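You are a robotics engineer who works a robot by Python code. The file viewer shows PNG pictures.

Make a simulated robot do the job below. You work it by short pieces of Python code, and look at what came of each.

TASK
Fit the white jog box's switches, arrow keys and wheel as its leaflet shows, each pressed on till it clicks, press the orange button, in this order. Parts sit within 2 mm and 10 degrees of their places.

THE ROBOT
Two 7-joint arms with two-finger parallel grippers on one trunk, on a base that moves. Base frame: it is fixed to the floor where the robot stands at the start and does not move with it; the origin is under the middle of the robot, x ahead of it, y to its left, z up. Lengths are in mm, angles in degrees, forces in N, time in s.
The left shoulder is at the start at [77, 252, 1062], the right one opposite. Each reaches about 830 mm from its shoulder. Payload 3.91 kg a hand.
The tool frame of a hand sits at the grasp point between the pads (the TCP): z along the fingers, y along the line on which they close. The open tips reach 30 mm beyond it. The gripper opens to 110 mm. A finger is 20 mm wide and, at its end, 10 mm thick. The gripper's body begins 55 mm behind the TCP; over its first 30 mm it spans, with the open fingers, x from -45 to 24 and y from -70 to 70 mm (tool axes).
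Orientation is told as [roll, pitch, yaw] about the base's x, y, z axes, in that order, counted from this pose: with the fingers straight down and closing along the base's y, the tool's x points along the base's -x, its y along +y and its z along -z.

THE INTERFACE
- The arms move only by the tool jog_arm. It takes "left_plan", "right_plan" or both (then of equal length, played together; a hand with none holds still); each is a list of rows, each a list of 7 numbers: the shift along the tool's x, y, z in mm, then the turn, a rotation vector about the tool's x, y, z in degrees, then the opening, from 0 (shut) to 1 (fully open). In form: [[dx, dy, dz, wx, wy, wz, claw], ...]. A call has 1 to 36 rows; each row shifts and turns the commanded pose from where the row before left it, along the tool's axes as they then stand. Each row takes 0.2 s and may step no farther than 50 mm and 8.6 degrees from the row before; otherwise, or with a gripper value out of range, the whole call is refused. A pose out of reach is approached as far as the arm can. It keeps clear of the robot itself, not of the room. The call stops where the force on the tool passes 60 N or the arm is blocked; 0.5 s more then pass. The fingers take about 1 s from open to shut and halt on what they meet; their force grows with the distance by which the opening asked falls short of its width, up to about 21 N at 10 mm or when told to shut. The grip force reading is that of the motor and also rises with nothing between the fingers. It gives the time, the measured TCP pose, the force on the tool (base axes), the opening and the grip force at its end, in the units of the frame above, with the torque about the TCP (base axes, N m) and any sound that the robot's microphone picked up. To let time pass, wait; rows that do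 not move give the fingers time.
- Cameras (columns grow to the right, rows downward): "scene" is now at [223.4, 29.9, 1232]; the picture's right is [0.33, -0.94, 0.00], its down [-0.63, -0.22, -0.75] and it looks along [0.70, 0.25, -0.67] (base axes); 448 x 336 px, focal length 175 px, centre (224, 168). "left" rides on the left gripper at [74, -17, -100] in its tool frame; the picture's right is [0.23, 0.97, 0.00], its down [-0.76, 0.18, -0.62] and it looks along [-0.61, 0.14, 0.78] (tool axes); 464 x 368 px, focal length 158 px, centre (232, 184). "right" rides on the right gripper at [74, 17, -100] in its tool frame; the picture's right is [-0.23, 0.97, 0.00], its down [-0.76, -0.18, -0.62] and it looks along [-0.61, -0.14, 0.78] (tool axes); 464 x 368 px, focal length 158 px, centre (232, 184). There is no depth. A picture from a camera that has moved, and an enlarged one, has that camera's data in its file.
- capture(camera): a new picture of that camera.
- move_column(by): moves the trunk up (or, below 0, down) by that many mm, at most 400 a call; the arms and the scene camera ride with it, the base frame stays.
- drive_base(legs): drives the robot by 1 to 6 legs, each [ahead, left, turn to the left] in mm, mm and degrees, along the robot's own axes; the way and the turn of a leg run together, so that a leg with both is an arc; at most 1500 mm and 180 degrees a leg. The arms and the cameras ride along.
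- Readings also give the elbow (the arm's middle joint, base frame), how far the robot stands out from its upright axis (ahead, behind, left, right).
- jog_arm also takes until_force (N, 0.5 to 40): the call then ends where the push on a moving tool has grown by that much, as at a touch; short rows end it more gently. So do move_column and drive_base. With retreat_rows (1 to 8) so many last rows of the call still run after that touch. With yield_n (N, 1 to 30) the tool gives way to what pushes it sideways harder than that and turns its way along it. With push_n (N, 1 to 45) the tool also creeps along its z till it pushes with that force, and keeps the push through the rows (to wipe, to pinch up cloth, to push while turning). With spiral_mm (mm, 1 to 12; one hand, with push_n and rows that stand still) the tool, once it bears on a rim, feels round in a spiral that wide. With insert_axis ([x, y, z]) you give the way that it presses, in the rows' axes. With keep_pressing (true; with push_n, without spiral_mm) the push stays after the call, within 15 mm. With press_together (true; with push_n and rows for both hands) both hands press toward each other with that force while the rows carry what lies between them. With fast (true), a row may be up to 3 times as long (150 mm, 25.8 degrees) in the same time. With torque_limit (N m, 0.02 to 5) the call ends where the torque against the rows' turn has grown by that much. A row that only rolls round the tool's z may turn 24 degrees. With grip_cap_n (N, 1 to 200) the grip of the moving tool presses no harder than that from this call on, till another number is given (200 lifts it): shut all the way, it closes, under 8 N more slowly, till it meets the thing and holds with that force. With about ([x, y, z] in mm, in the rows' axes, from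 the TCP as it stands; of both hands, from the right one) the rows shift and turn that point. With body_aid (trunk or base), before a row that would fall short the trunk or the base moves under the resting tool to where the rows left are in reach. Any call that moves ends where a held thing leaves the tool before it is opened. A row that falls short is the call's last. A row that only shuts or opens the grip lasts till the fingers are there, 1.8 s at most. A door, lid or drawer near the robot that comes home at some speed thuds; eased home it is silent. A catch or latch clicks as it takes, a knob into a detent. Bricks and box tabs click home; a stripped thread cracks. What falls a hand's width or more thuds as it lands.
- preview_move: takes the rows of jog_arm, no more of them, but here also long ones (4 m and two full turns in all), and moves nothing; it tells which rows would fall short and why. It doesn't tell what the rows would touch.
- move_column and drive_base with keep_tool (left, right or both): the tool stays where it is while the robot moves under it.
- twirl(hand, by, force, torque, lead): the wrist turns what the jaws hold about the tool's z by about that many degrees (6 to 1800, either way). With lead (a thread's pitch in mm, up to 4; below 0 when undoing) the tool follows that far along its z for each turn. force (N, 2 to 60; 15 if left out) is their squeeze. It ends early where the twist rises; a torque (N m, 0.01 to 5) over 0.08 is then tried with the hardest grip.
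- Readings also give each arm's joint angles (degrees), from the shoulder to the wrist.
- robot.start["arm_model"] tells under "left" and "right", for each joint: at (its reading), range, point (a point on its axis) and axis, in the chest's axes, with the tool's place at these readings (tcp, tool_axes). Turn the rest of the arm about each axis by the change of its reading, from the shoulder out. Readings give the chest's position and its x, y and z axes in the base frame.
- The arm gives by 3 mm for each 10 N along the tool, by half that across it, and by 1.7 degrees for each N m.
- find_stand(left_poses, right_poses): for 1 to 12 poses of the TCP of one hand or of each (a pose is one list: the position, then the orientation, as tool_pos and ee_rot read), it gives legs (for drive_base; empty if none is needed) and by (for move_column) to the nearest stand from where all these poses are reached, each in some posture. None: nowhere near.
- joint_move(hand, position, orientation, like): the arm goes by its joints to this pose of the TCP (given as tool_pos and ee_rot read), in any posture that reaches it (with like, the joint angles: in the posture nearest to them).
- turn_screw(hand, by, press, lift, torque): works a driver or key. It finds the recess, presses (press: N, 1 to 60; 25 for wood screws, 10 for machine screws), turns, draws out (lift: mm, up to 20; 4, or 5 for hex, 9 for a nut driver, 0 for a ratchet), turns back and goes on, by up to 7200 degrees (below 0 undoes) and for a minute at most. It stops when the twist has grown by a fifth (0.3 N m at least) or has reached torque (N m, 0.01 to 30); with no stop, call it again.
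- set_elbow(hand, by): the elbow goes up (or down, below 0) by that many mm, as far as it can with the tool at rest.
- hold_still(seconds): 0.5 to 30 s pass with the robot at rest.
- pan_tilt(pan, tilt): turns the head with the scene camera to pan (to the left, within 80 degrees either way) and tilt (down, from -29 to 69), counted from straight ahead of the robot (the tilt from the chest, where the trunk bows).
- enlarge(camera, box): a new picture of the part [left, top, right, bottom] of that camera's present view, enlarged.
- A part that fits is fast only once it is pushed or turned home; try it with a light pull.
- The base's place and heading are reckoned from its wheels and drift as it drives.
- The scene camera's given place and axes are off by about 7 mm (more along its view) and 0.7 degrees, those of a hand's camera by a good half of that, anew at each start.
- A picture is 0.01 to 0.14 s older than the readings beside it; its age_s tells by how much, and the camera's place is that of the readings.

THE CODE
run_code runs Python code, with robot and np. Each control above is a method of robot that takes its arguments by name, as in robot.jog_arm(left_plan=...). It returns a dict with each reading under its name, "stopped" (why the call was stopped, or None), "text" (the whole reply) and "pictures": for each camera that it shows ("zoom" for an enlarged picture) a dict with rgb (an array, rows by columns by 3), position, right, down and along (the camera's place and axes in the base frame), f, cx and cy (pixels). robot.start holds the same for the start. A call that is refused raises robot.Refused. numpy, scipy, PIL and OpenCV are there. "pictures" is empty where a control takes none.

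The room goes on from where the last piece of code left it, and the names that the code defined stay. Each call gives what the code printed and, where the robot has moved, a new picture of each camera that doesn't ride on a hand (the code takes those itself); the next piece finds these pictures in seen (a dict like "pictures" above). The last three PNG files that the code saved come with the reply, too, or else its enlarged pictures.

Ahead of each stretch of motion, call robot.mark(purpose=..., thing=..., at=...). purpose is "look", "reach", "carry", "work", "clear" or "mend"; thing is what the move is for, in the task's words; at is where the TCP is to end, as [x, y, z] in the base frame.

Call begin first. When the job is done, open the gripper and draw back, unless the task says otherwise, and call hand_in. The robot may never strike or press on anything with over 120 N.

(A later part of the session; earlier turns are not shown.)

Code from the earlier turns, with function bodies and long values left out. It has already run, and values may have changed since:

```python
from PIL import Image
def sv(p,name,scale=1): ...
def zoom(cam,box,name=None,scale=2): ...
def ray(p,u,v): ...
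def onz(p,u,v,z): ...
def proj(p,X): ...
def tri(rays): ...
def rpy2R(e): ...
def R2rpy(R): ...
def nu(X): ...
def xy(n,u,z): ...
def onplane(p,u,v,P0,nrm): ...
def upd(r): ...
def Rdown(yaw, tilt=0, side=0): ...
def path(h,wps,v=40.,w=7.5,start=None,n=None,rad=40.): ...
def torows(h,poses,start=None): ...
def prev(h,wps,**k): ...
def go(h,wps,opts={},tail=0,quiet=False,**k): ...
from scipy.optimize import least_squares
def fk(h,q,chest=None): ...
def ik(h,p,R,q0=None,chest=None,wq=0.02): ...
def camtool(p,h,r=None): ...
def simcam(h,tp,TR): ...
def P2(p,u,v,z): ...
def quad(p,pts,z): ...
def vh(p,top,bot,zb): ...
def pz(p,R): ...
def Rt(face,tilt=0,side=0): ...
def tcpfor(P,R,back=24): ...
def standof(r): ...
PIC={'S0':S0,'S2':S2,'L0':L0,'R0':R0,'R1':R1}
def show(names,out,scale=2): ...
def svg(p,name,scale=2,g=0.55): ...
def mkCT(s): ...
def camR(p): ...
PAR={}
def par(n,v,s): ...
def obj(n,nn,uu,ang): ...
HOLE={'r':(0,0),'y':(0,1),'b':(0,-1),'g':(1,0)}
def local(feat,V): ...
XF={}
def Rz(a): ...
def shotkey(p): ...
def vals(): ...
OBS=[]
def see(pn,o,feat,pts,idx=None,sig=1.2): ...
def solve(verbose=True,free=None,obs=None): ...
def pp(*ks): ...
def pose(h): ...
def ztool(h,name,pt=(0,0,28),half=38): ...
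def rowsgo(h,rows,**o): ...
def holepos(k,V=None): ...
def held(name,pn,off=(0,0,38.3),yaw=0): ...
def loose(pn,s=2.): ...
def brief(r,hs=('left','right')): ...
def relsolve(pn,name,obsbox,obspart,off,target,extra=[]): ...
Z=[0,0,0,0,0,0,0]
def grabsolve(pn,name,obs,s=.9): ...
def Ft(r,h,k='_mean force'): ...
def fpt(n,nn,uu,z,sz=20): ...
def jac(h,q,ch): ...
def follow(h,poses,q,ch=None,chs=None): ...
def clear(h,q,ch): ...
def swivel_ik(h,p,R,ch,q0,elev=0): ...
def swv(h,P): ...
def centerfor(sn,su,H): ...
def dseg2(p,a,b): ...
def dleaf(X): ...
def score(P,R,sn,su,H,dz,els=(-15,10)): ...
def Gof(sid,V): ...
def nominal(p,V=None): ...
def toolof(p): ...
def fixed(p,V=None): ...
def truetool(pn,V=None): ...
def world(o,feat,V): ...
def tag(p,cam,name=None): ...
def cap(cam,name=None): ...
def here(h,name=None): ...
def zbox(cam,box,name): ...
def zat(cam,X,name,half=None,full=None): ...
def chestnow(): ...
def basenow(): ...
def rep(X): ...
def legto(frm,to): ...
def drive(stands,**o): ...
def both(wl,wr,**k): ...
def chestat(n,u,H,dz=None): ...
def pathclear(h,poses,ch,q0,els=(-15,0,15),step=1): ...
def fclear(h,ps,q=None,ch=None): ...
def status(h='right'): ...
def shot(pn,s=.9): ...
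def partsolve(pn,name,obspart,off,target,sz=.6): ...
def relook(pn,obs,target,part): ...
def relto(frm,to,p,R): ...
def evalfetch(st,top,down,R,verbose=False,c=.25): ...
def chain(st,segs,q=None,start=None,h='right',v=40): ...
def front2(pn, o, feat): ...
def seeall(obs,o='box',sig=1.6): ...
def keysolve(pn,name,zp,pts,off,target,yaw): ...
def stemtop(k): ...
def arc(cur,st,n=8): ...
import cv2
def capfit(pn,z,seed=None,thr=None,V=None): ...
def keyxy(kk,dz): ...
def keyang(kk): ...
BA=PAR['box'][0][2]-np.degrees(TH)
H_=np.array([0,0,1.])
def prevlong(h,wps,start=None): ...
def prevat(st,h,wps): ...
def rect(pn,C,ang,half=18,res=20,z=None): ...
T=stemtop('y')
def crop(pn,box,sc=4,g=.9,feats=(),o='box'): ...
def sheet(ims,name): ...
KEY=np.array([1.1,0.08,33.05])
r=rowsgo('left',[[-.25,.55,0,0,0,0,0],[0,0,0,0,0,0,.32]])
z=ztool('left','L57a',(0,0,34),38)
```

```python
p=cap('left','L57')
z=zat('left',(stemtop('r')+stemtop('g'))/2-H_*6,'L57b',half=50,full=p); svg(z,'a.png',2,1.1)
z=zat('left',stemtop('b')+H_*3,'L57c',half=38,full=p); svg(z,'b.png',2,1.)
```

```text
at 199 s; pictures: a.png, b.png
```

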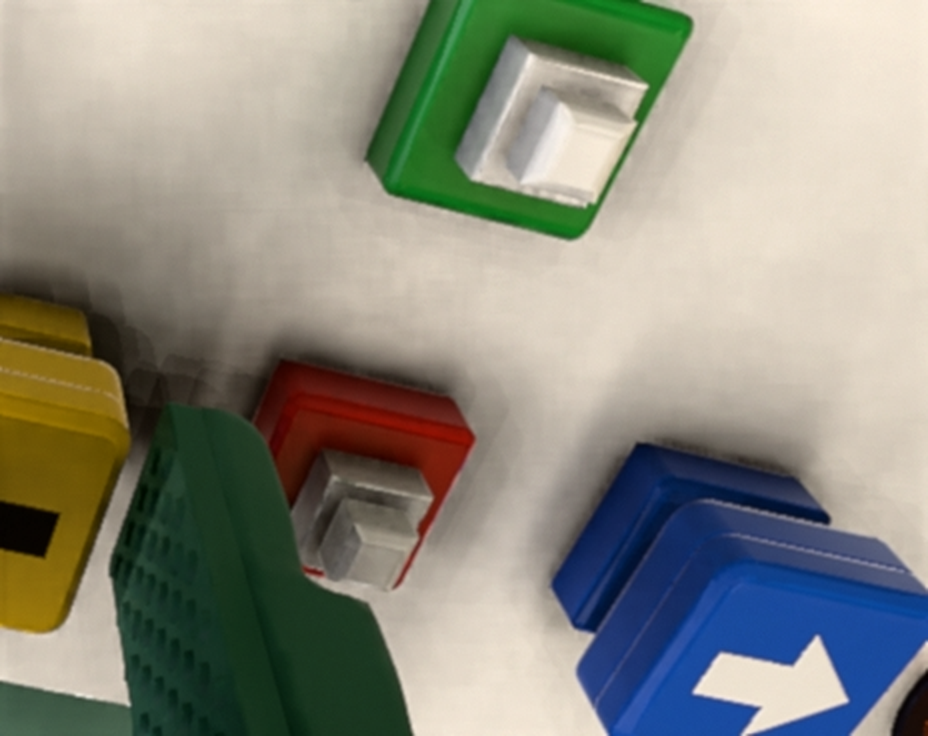

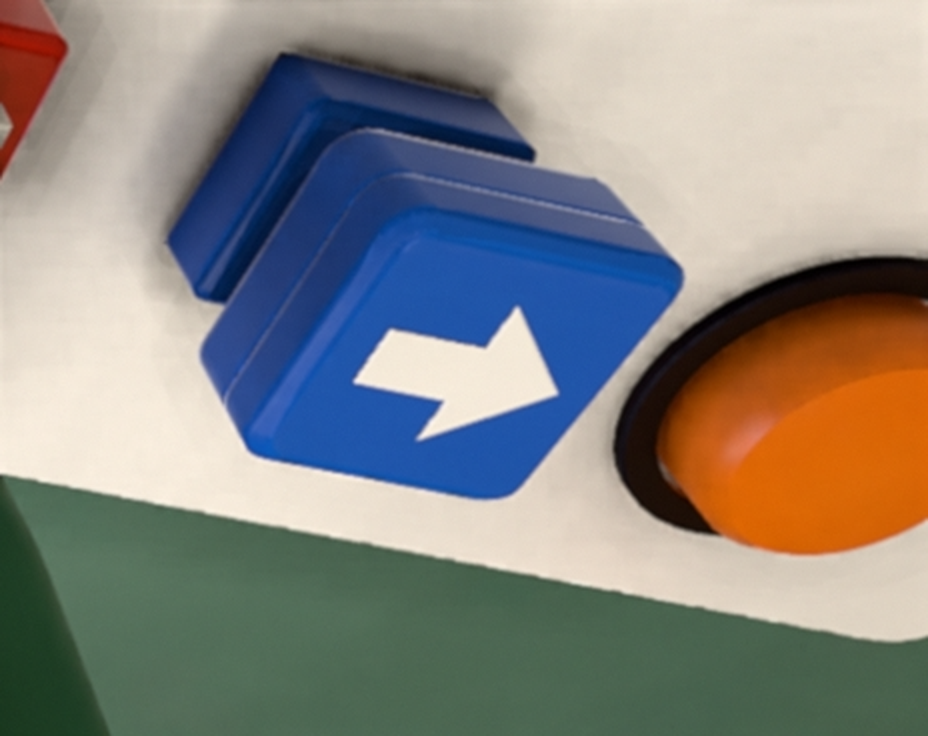

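```python
obs=[('L57b','colg',[(531,50),(648,85),(586,207),(471,180)]),('L57b','cbg',[(511,35),(628,69)]),('L57b','colr',[(334,478),(433,498)]),('L57b','cbr',[(322,449),(417,469)])]
d=relook('L57b',obs,T,KEY)
def keyheight(pn,pts,sw,ang):
    C=holepos(sw); f=fixed(PIC[pn]); pts=np.array(pts)/2
    def res(x):
        W_=local('arrow',vals())@Rz(PAR['box'][0][2]+ang+x[1]).T+C+[0,0,x[0]]; m=proj(f,W_)
        a=m[[0,1,2,3,4]]-pts; b=m[[0,2,1,4,3]]-pts
        return (a if (a**2).sum()<(b**2).sum() else b).ravel()
    s=least_squares(res,[15,0]); print(sw,'key base above plate',s.x[0].round(2),'turn',s.x[1].round(1),'res',np.abs(s.fun).max().round(1),'mean',s.fun.reshape(-1,2).mean(0).round(1))
keyheight('L57a',[(371,461),(504,402),(458,561),(600,478),(582,537)],'y',90)
keyheight('L57c',[(559,393),(518,305),(415,441),(390,328),(353,383)],'b',-90)
```

```text
res px: [('L57b', 'colg', 1.3), ('L57b', 'cbg', 1.9), ('L57b', 'colr', 0.8), ('L57b', 'cbr', 1.7)]
target-part (tool) [-0.61  0.8  -9.63] yaw vs box 0.5395935179597302
y key base above plate 16.11 turn 0.1 res 4.5 mean [-1.9 -0. ]
b key base above plate 15.93 turn 0.5 res 1.8 mean [ 0.8 -0.6]
at 199 s; pictures: none, as the robot has not moved
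```

```python
tp,R=pose('left')
fg=keyang('rkey')+270; tg=keyxy('rkey',32.5)
W=[(tp+H_*55,R,.33),(xy(75,240,945),Rt(fg+3),.36),(tg+H_*45,Rt(fg),.36),(tg+H_*20,Rt(fg),.36)]
ps=path('left',W,v=40); print([nu(a[0]).round(0).tolist() for a in ps]); fclear('left',ps)
rr=prev('left',W,v=40)
if 'every row' in rr['text']:
    robot.mark(purpose='reach',thing='red arrow key',at=rep(tg))
    r=go('left',W,v=40)
    p=cap('left','L58'); svg(p,'a.png',2,.7)
    z=zat('left',keyxy('rkey',10),'L58k',half=38,full=p); svg(z,'b.png',2,.8)
```

```text
[[128.0, 562.0, 913.0], [128.0, 560.0, 943.0], [123.0, 534.0, 956.0], [117.0, 494.0, 954.0], [110.0, 455.0, 953.0], [104.0, 416.0, 951.0], [97.0, 376.0, 950.0], [91.0, 337.0, 948.0], [84.0, 297.0, 947.0], [78.0, 258.0, 944.0], [70.0, 223.0, 931.0], [61.0, 192.0, 908.0], [56.0, 178.0, 883.0], [56.0, 178.0, 872.0]]
leaf [161, 172, 169, 160, 160, 163, 167, 172, 176, 179, 179, 176, 167, 162] cam 
wall [381, 381, 385, 391, 397, 403, 409, 415, 422, 429, 437, 446, 451, 451] cam 
end [  68.   -9.  -96.   89. -120.   89.   72.] [  33.  485. 1084.] err 0.1 swivel -21
14 rows: every row is in reach
t 202.2 stopped: None
left [336.3, 322.1, 872.8] [-0.2, 0.0, 135.2] F [0.9, 0.1, 0.2] mean None T [0.04, -0.02, -0.02] w 39.7 0.0 J [69.0, -9.0, -96.7, 89.1, -119.6, 88.4, 71.8] E [450.8, 605.5, 1088.5]
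at 202 s; pictures: scene, a.png, b.png
```

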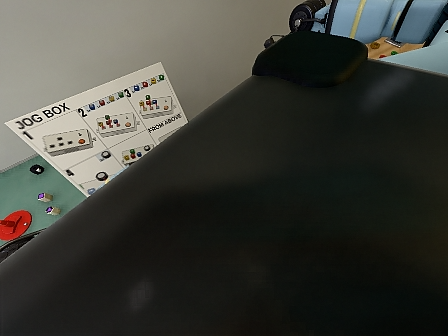

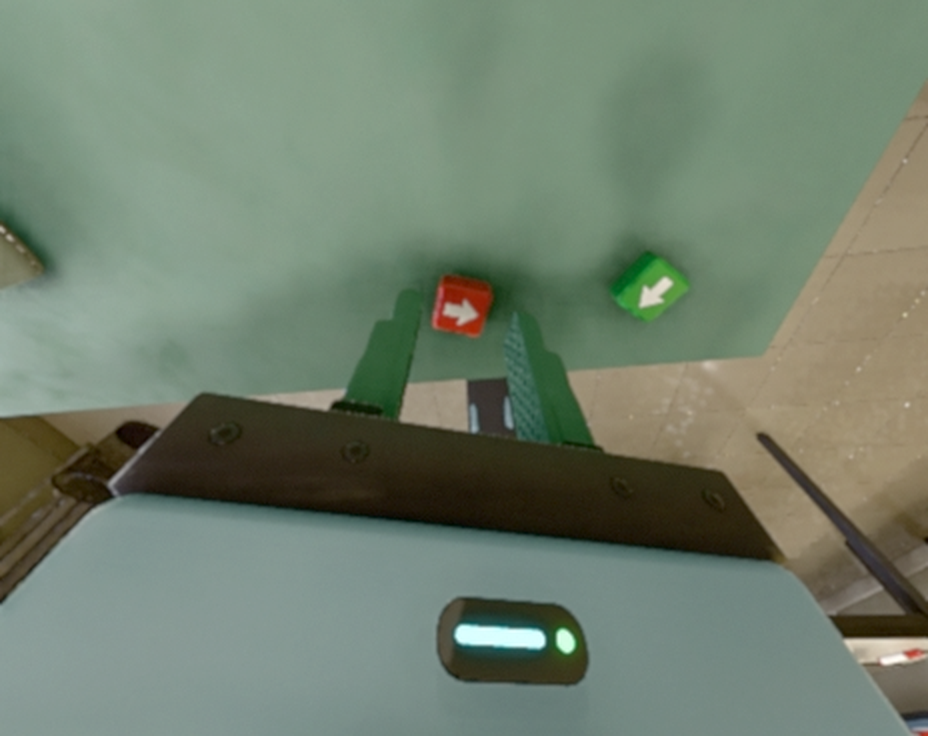

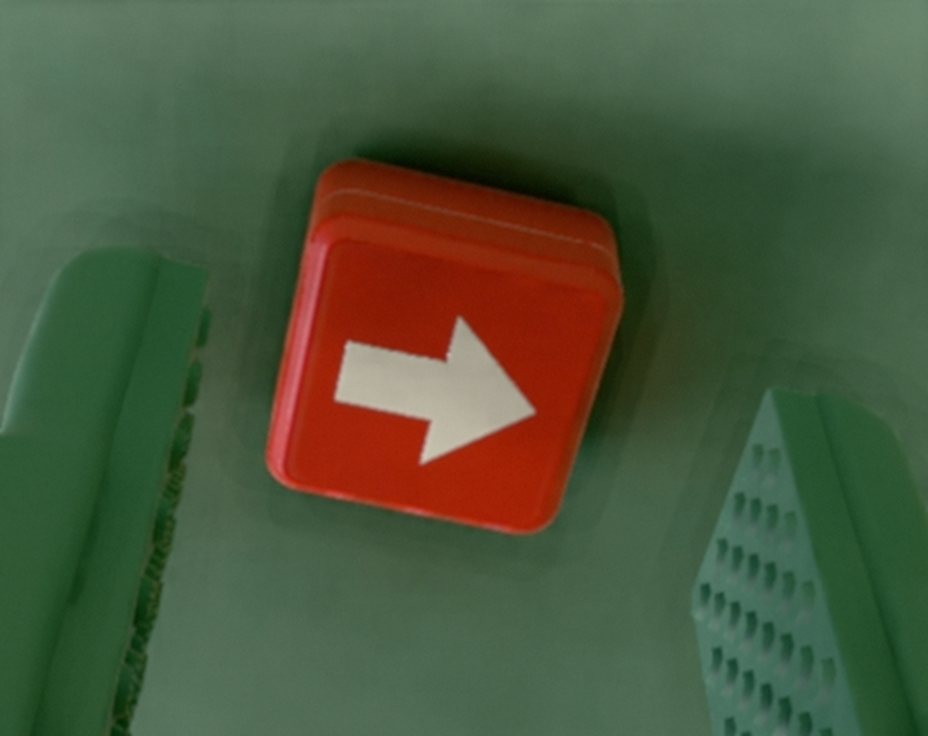

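```python
pts=[(537,411),(459,315),(420,466),(347,340),(334,400)]
PAR['rkey'][1]=PAR['rkey'][0].copy()
OBS[:]=[o for o in OBS if o[1]!='rkey']
PAR['rkey'][2]=np.array([3,3,3.])
d=grabsolve('L58k','rkey',[('L58k','arrow',pts)])
print(PAR[shotkey(PIC['L58k'])][0])
v=PAR['rkey'][0]; Image.fromarray(rect('L58k',np.array([v[0],v[1],831.8]),v[2])).save('a.png')
z=zat('left',keyxy('gkey',10),'L58g',half=38); svg(z,'b.png',2,.8)
```

```text
res px: [('L58k', 'arrow', 1.1)]
tool [332.89 323.59 871.48] [ -0.21  -0.06 135.05] part base in tool [-1.27 -1.8  51.6 ] part yaw -134.9635683135893 tool yaw diff -0.01589734910203333
[ 0.17  0.25 -0.49 -0.    0.    0.  ]
at 202 s; pictures: a.png, b.png
```

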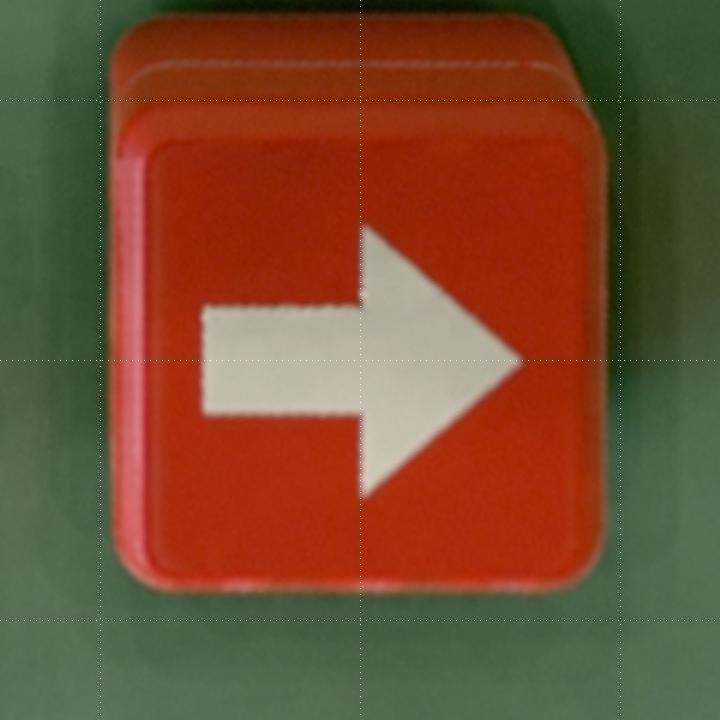

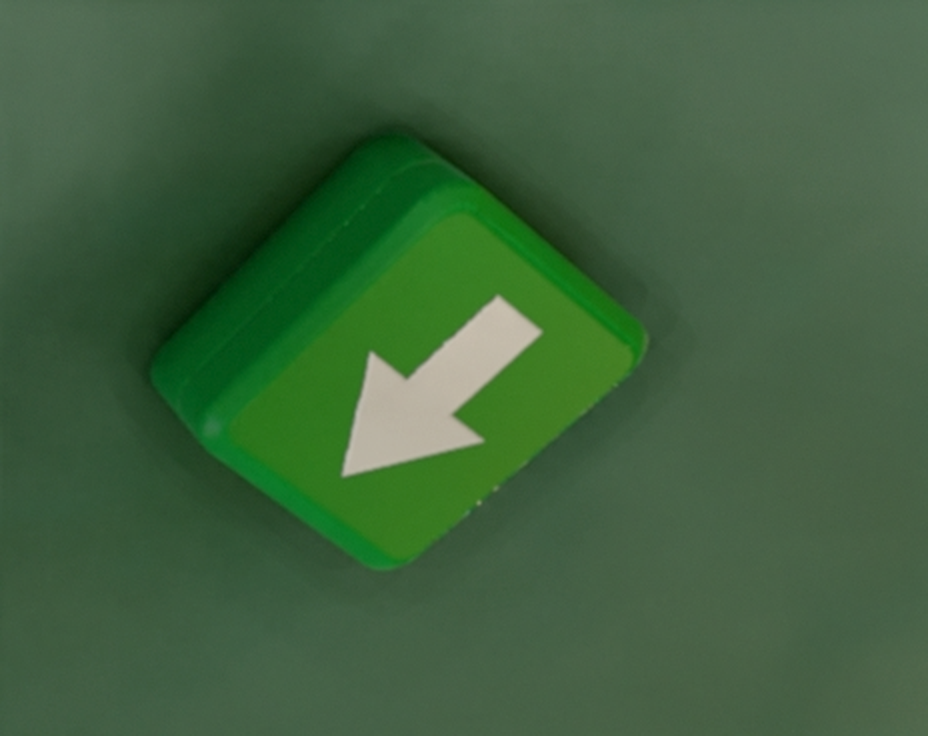

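```python
OBS[:]=[o for o in OBS if o[1]!='gkey']; PAR['gkey'][1]=PAR['gkey'][0].copy(); PAR['gkey'][2]=np.array([3,3,3.])
see('L58g','gkey','arrow',[(341,478),(371,350),(486,440),(499,294),(543,331)])
solve(True,free=['gkey'],obs=[o for o in OBS if o[1]=='gkey']); print(nu(keyxy('gkey',0)),keyang('gkey'))
robot.mark(purpose='reach',thing='red arrow key',at=rep(tg))
r=rowsgo('left',[[-.9,-1.3,10.5,0,0,0,.33],[-.4,-.5,6.3,0,0,0,.3],[0,0,2.5,0,0,0,.29],[0,0,0,0,0,0,0]])
z=ztool('left','L59k',(0,0,24),38); svg(z,'a.png',2,.8)
```

```text
res px: [('L58g', 'arrow', 1.2)]
[ 56.23  89.47 819.89] 141.67327262788027
t 203.6 stopped: None
left [336.5, 324.6, 855.7] [-0.1, 0.0, 135.2] F [0.6, -1.2, -0.5] mean None T [0.0, 0.01, 0.0] w 24.4 21.2 J [67.7, -8.7, -98.1, 87.8, -120.9, 86.6, 71.2] E [444.2, 610.8, 1081.0]
at 204 s; pictures: scene, a.png
```

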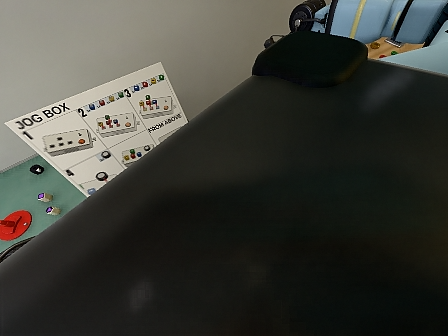

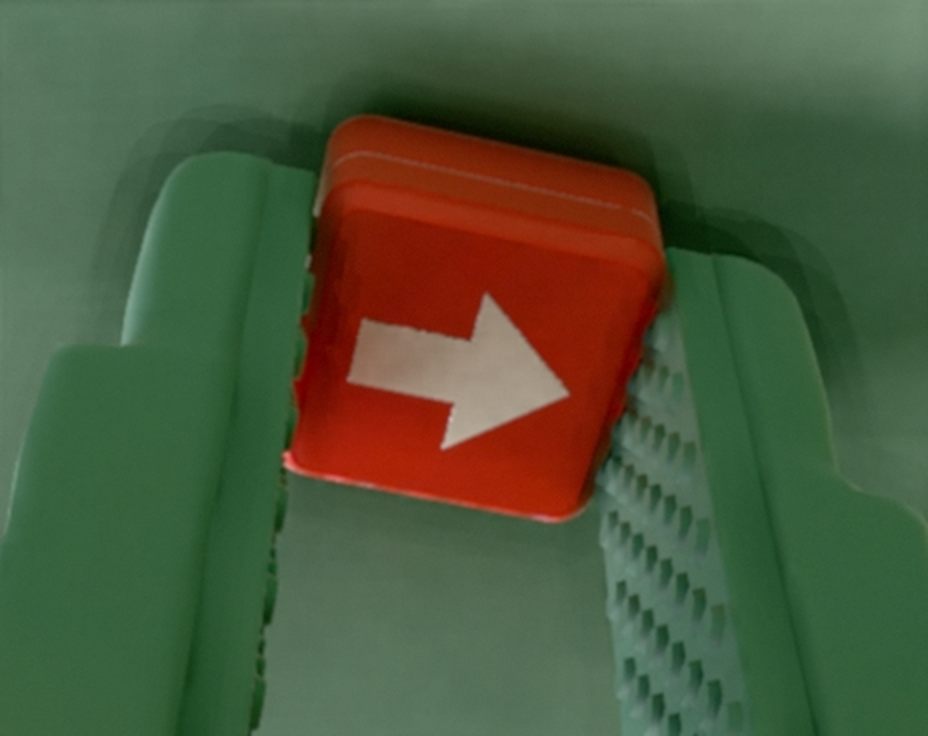

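```python
tp,R=pose('left')
T=stemtop('r'); fp=90+BA
robot.mark(purpose='carry',thing='red arrow key',at=rep(T+H_*27))
W=[(tp+H_*85+xy(8,40,0)-xy(0,0,0),Rt(fg-10),0),(T+H_*72+xy(0,-12,0)-xy(0,0,0),Rt(fp+2),0),(T+H_*45,Rt(fp),0)]
W=[(tp+H_*25,Rt(fg),0)]+W
ps=path('left',W,v=40); print([nu(a[0]).round(0).tolist() for a in ps])
r=go('left',W,v=40)
p=cap('left','L60'); svg(p,'c.png',2,.8)
z=ztool('left','L60a',(0,0,38),38); svg(z,'a.png',2,.9)
z=zat('left',(stemtop('b')+stemtop('g'))/2-H_*5,'L60b',half=50,full=p); svg(z,'b.png',2,1.1)
```

```text
[[55.0, 181.0, 864.0], [57.0, 189.0, 891.0], [61.0, 212.0, 923.0], [68.0, 242.0, 939.0], [76.0, 278.0, 941.0], [84.0, 314.0, 943.0], [93.0, 351.0, 945.0], [101.0, 387.0, 946.0], [109.0, 424.0, 948.0], [118.0, 460.0, 950.0], [126.0, 497.0, 952.0], [128.0, 514.0, 934.0], [128.0, 518.0, 925.0]]
t 207.2 stopped: None
left [549.8, 594.7, 926.5] [0.0, -0.1, 64.5] F [-0.1, 0.9, 0.1] mean None T [0.01, 0.01, -0.02] w 24.4 21.3 J [83.4, 43.7, -95.2, 112.5, -106.8, 79.9, -28.4] E [502.2, 893.5, 1180.1]
at 207 s; pictures: scene, c.png, a.png, b.png
```

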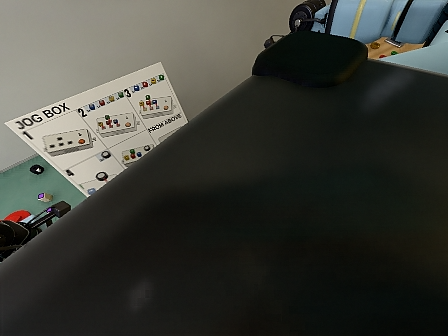

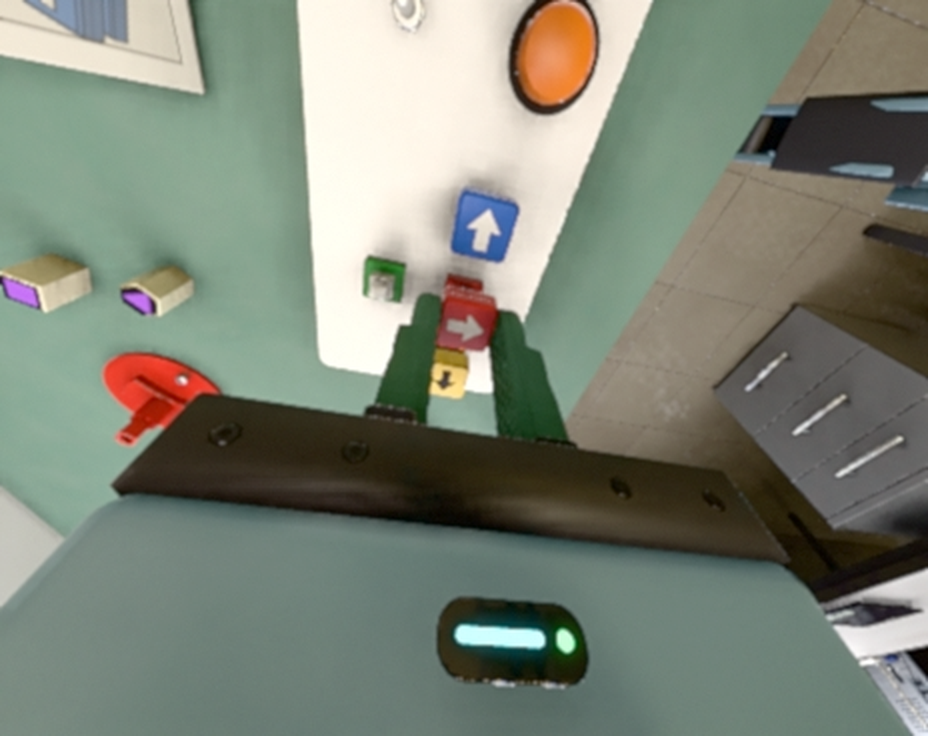

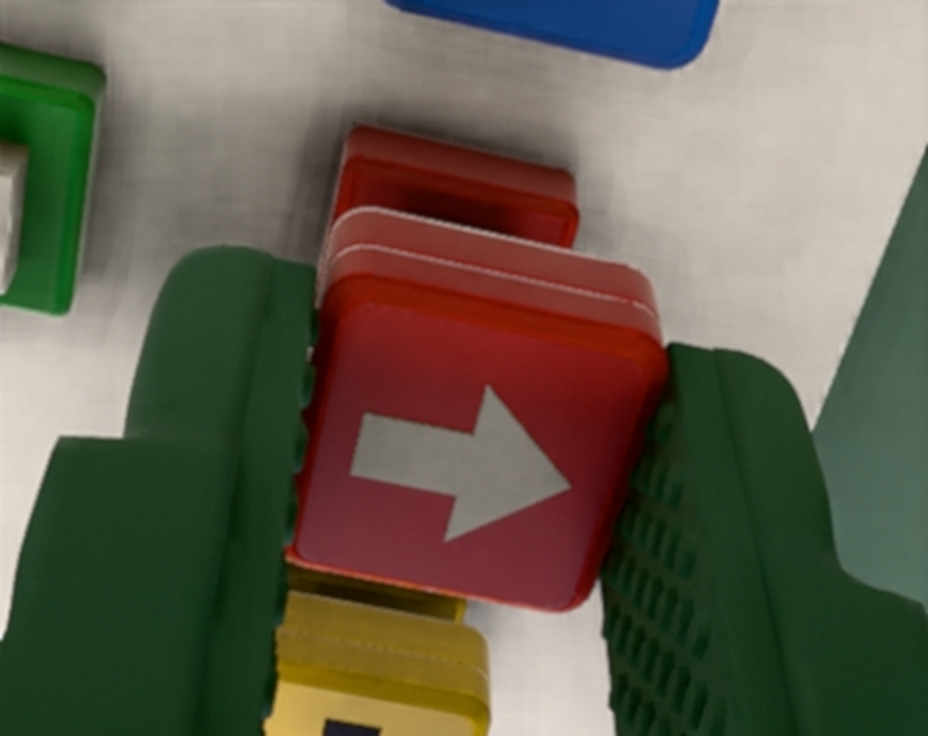

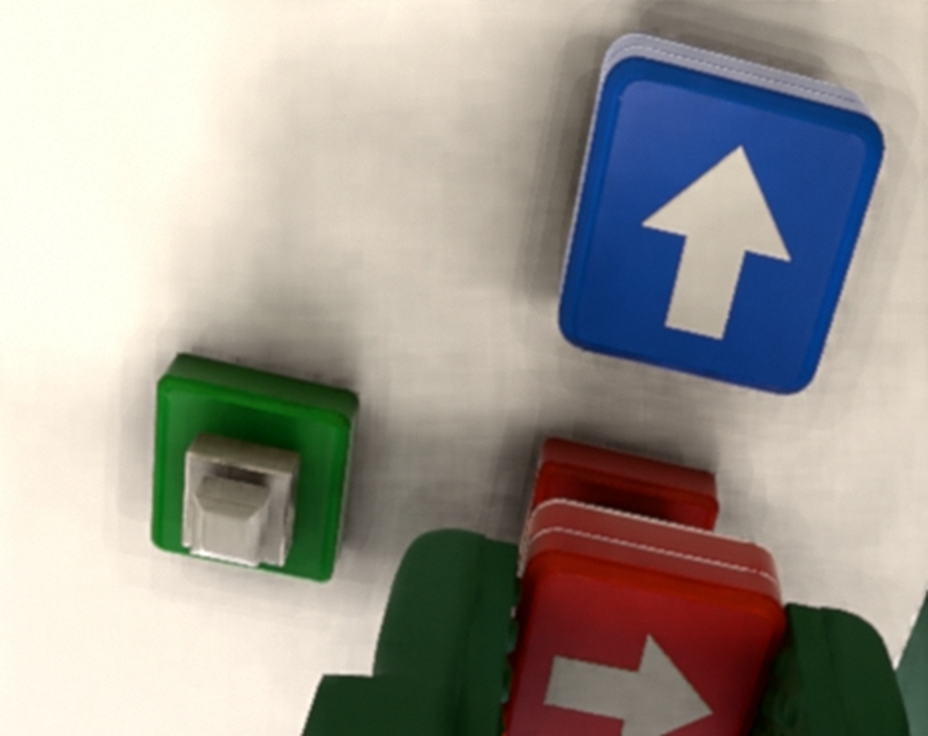

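```python
def mkar(sw,ang):
    def f(V):
        P,w,h=V['boxd']; return local('arrow',V)@Rz(ang).T+np.r_[np.array(HOLE[sw])*P,h+16.0]
    return f
XF['arb']=mkar('b',-90); XF['ary']=mkar('y',90); XF['arr']=mkar('r',180); XF['arg']=mkar('g',0)
z=zat('left',stemtop('y')+H_*5,'L60y',half=38); svg(z,'c.png',2,.9)
obs=[('L60b','arb',[(741,144),(641,224),(792,262),(666,324),(722,339)]),('L60b','colg',[(187,451),(292,472),(284,567)]),('L60b','cbg',[(198,433),(300,454)]),('L60b','holeg',[(181,352),(358,390)]),('L60a','holer',[(354,122),(572,169)])]
d=relook('L60a',obs,T,np.array([0,0,33.])); print(PAR[shotkey(PIC['L60a'])][0])
sheet([crop('L60b',(140,330,380,600),3,1.2,['colg','cbg','holeg']),crop('L60b',(620,120,820,360),3,1.,['arb'])],'a.png')
sheet([crop('L60a',(310,100,610,260),4,.7,['holer','cbr'])],'b.png')
d,KEY,dy=keysolve('L60a','hk','L60a',[(572,486),(488,383),(443,543),(365,412),(350,474)],(0,0,33.5),T,90)
```

```text
res px: [('L60b', 'arb', 1.5), ('L60b', 'colg', 1.1), ('L60b', 'cbg', 0.8), ('L60b', 'holeg', 1.1), ('L60a', 'holer', 1.0)]
target-part (tool) [-4.48 -1.15 13.71] yaw vs box 0.016204999455766256
[ 0.79 -0.01 -1.91 -0.08  0.07 -0.04]
res px: [('L60a', 'arrow', 2.0)]
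tool [544.99 594.14 926.87] [ 0.12 -0.17 64.31] key base in tool [ 0.84 -0.33 33.99] arrow in box frame 179.88386209422663 tilt [0.12 0.15] 
 target-part (tool axes) [-5.32 -0.82 12.71]
at 207 s; pictures: c.png, a.png, b.png
```

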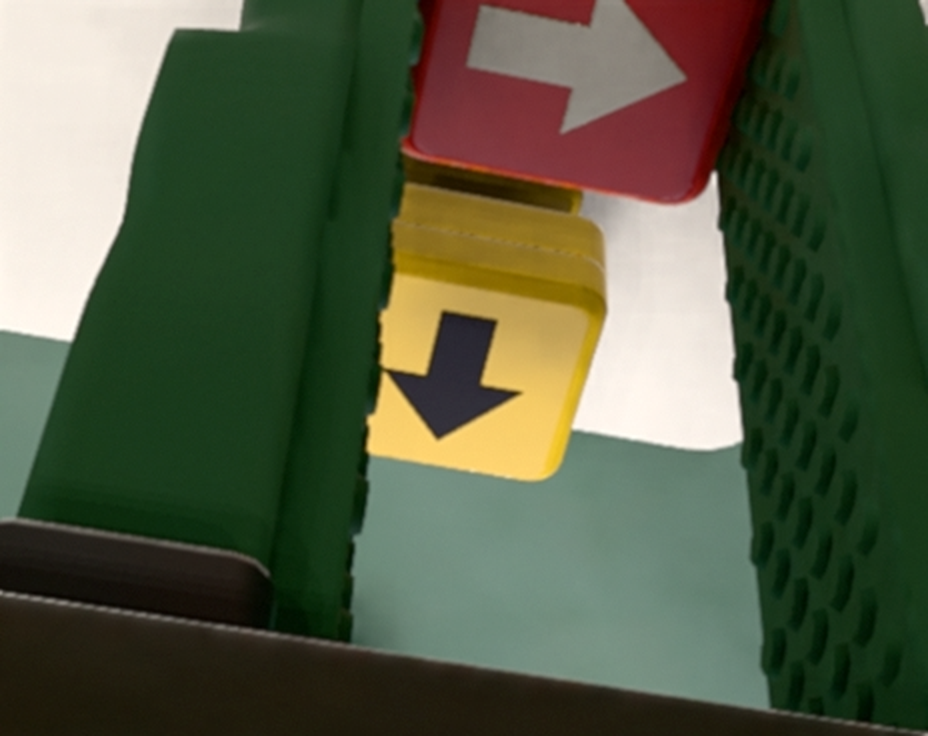

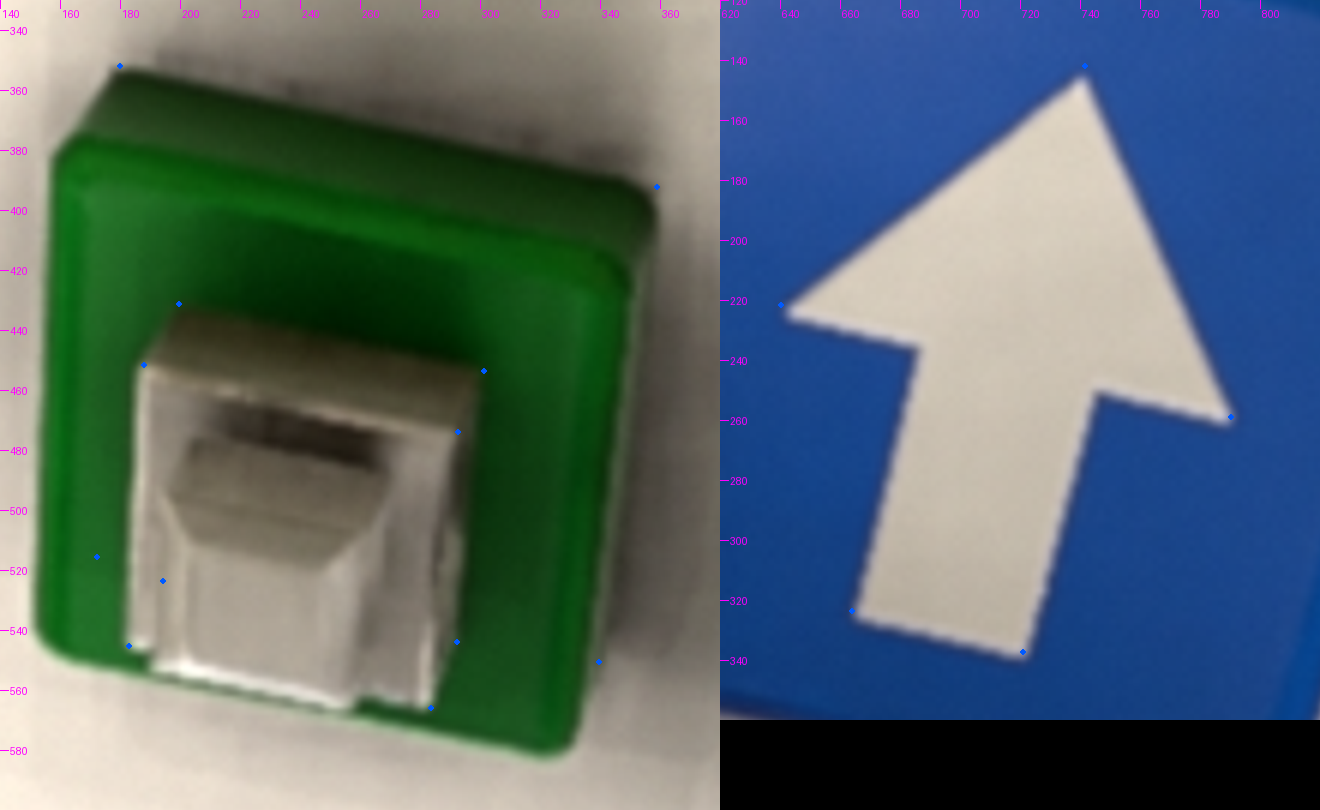

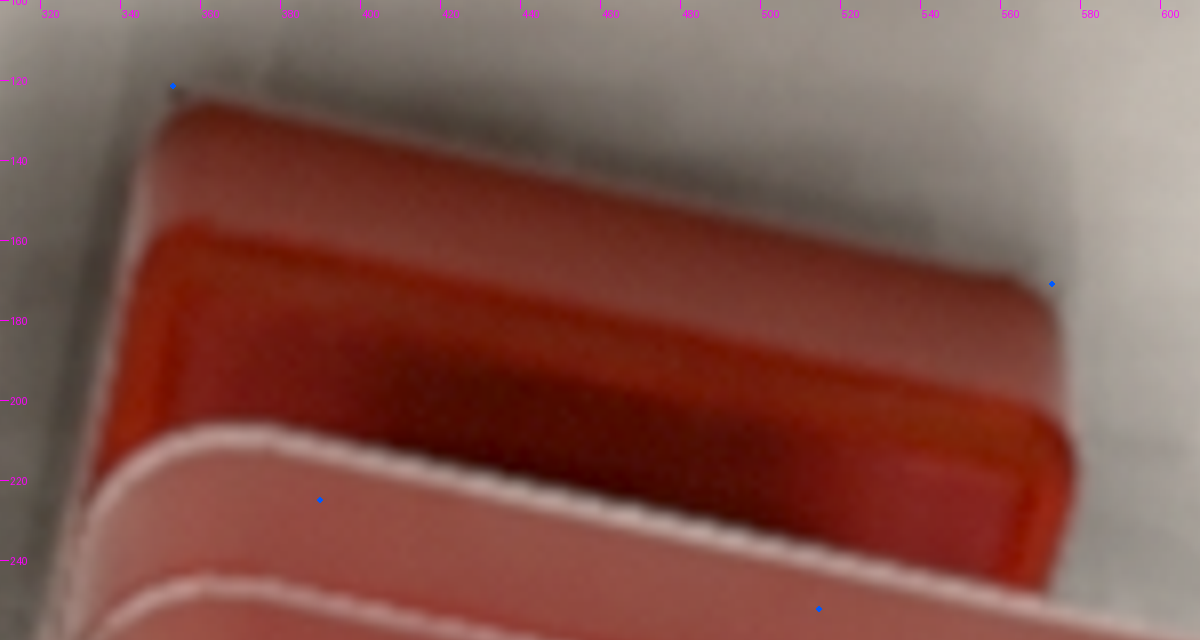

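```python
obs.append(('L60y','ary',[(439,440),(382,368),(523,391),(443,311),(498,320)]))
d=relook('L60a',obs,T,KEY)
ims=[]
tp,R=truetool('L60a')
for zz in (33.5,35):
    ray_=tp+R@(KEY-[0,0,11.95])-fixed(PIC['L60a'])['position']; C=tp+R@(KEY-[0,0,11.95])+ray_/(ray_@R[:,2])*(zz-KEY[2]); print(zz,R.T@(C-tp))
    ims.append(rect('L60a',C,R2rpy(R)[2]+90))
Image.fromarray(np.concatenate(ims,1)).save('a.png')
# the same arrow before and after gripping: size ratio gives the height in the hand
def arrowsize(pn,pts,ztool_):
    tp,R=truetool(pn); f=fixed(PIC[pn]); P=np.array([onplane(f,u/2,v/2,tp+R@[0,0,ztool_-11.95],R[:,2]) for u,v in pts]); return np.sqrt(((P-P.mean(0))**2).sum(1).mean()),R.T@(P.mean(0)-tp)
print(arrowsize('L58k',[(537,411),(459,315),(420,466),(347,340),(334,400)],51.6))
for zz in (33,34,35): print(zz,arrowsize('L60a',[(572,486),(488,383),(443,543),(365,412),(350,474)],zz))
L=local('arrow',vals()); print(np.sqrt(((L-L.mean(0))**2).sum(1).mean()))
```

```text
res px: [('L60b', 'arb', 1.5), ('L60b', 'colg', 1.4), ('L60b', 'cbg', 0.6), ('L60b', 'holeg', 1.3), ('L60a', 'holer', 1.4), ('L60y', 'ary', 1.9)]
target-part (tool) [-5.19 -0.82 12.23] yaw vs box 0.011908521368553693
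33.5 [ 1.13 -0.41 21.55]
35 [ 0.25 -0.19 23.05]
(np.float64(7.60688852565091), array([-1.27, -3.31, 39.65]))
33 (np.float64(7.449175941397406), array([ 1.38, -1.87, 21.05]))
34 (np.float64(7.511862078035711), array([ 0.8 , -1.74, 22.05]))
35 (np.float64(7.574548214674), array([ 0.21, -1.61, 23.05]))
7.705485744257197
at 207 s; pictures: a.png
```

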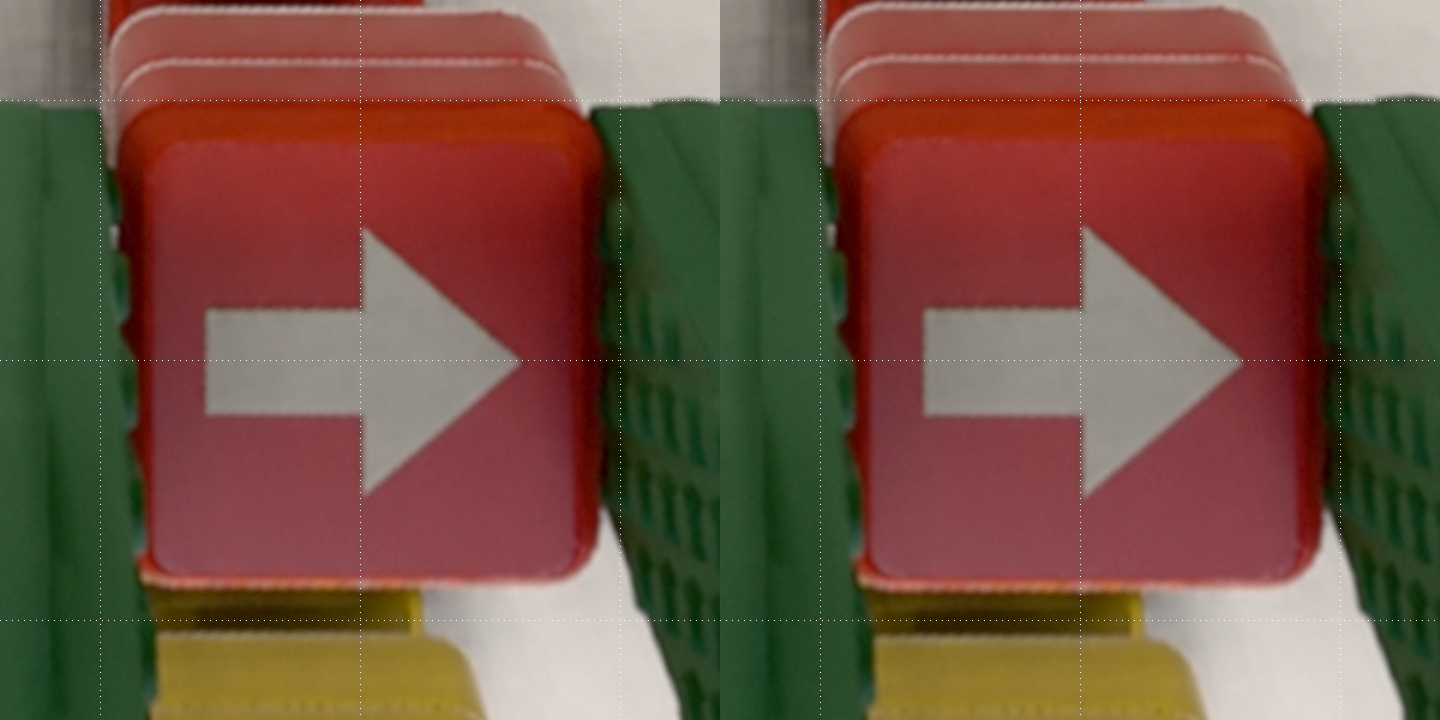

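```python
def rectkey(pn,K,zz,dz=0,half=16,res=22):
    tp,R=truetool(pn); c0=tp+R@(K-[0,0,11.95]); ray_=c0-fixed(PIC[pn])['position']; C=c0+ray_/(ray_@R[:,2])*(zz-K[2]); k=R.T@(C-tp)+[0,0,11.95]
    f=fixed(PIC[pn]); n=int(2*half*res); a=(np.arange(n)+.5)/res-half; A,B=np.meshgrid(a,-a)
    X=C+R[:,2]*dz+A[...,None]*R[:,1]+B[...,None]*R[:,0]; D=X-f['position']; zc=D@f['along']; u=f['cx']+f['f']*(D@f['right'])/zc; v=f['cy']+f['f']*(D@f['down'])/zc
    im=cv2.remap(np.ascontiguousarray(PIC[pn]['rgb']),(u-.5).astype(np.float32),(v-.5).astype(np.float32),cv2.INTER_CUBIC); im=((im/255.)**.7*255).astype(np.uint8)
    for t in (-12.5,-11,0,11,12.5):
        j=int((t+half)*res); im[j,::7]=(0,255,255); im[::7,j]=(0,255,255)
    print(pn,k.round(2)); return im
KY=np.array([.9,.12,33.39]); KR=np.array([.84,-.33,33.99])
a=np.concatenate([rectkey('L53a',KY,33.4),rectkey('L60a',KR,35.4)],1); b=np.concatenate([rectkey('L53a',KY,33.4,11.95),rectkey('L60a',KR,35.4,11.95)],1)
Image.fromarray(a).save('a.png'); Image.fromarray(b).save('b.png')
```

```text
L53a [ 0.89  0.12 33.4 ]
L60a [ 0.01 -0.13 35.4 ]
L53a [ 0.89  0.12 33.4 ]
L60a [ 0.01 -0.13 35.4 ]
at 207 s; pictures: a.png, b.png
```

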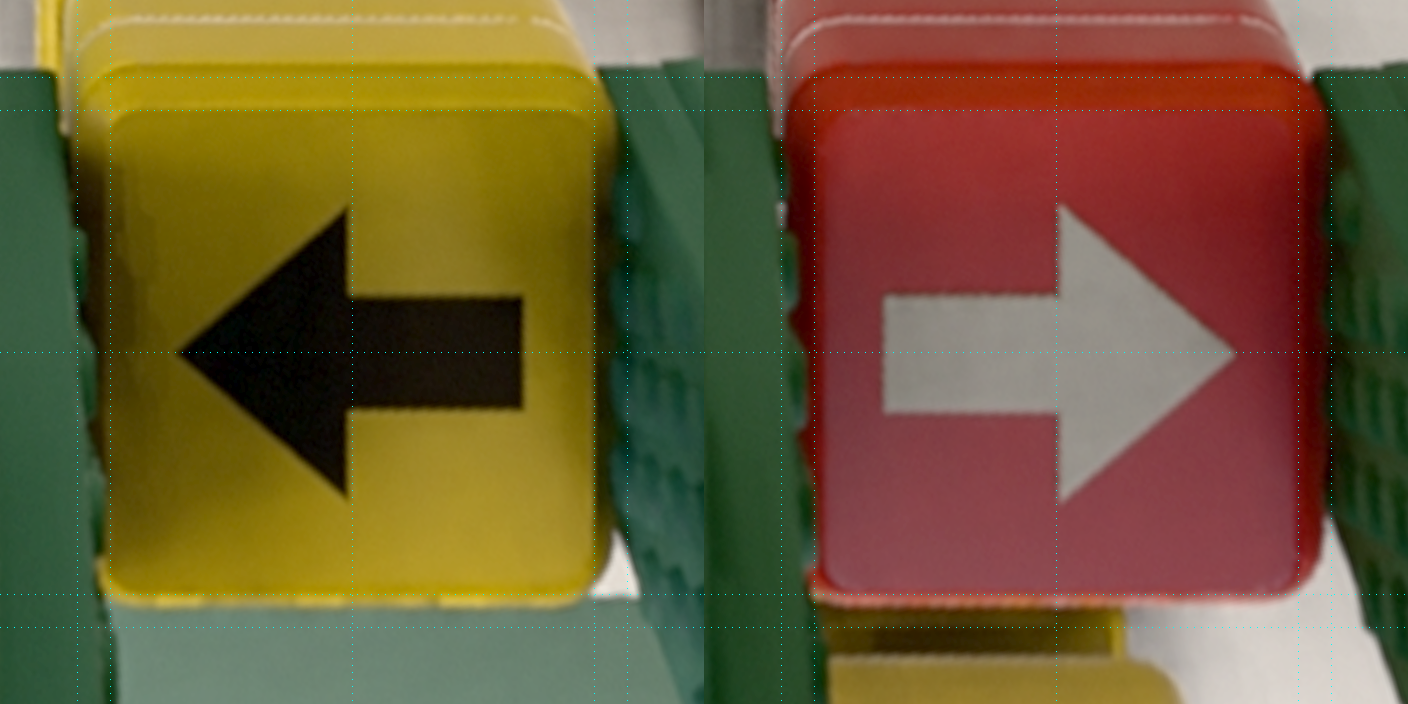

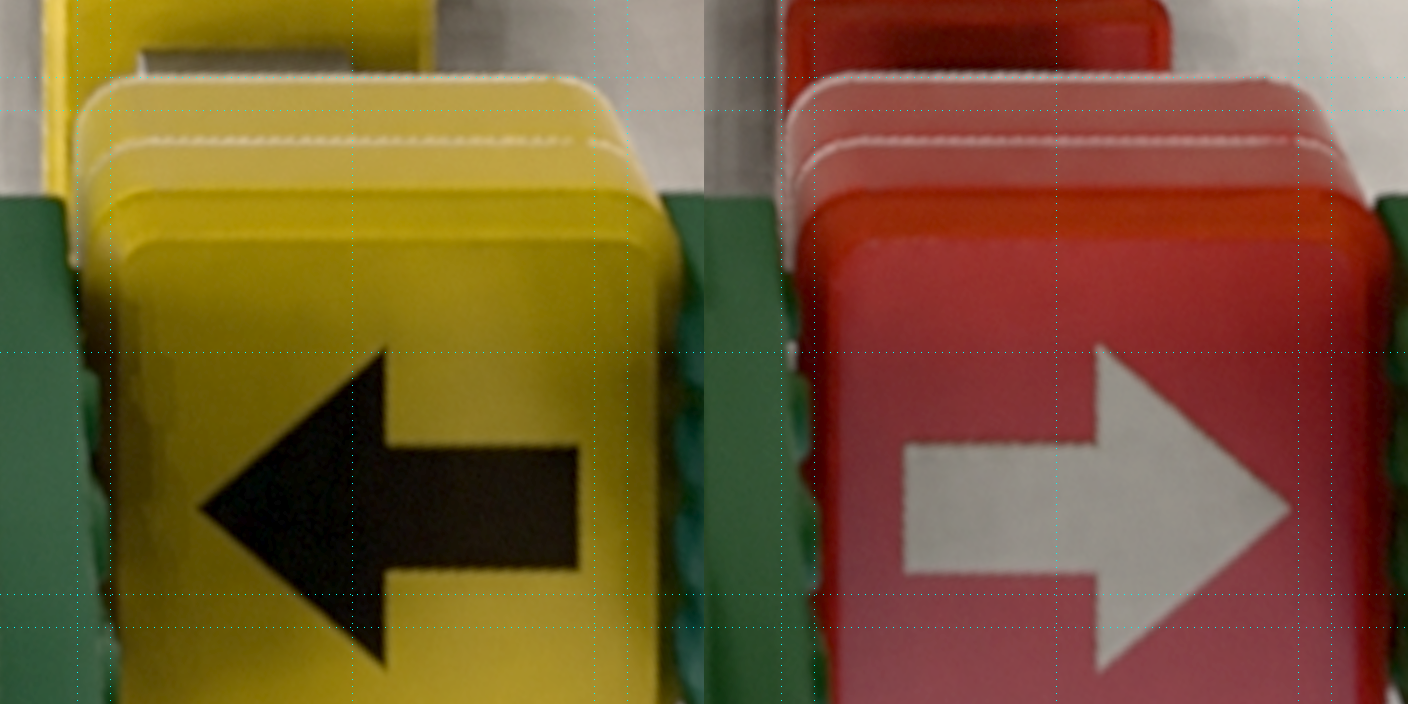

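```python
KEY=np.array([0.0,0.0,35.4])
robot.mark(purpose='carry',thing='red arrow key',at=rep(T+H_*36))
r=rowsgo('left',[[-3.,-.8,4,0,0,0,0],[-1.35,-.35,3.3,0,0,0,0],[0,0,1.6,0,0,0,0]])
p=cap('left','L61')
z=ztool('left','L61a',(0,0,38),38); svg(z,'a.png',2,.8)
z=zat('left',(stemtop('b')+stemtop('g'))/2-H_*5,'L61b',half=54,full=p); svg(z,'b.png',2,1.1)
z=zat('left',stemtop('y')+H_*5,'L61y',half=38,full=p); svg(z,'c.png',2,.9)
```

```text
t 208.1 stopped: None
left [552.4, 599.7, 915.8] [0.1, -0.1, 64.5] F [-0.4, -0.8, 0.4] mean None T [0.02, 0.0, 0.01] w 24.4 21.3 J [83.1, 44.0, -96.7, 111.3, -107.3, 78.1, -29.5] E [503.0, 896.5, 1178.9]
at 208 s; pictures: scene, a.png, b.png, c.png
```

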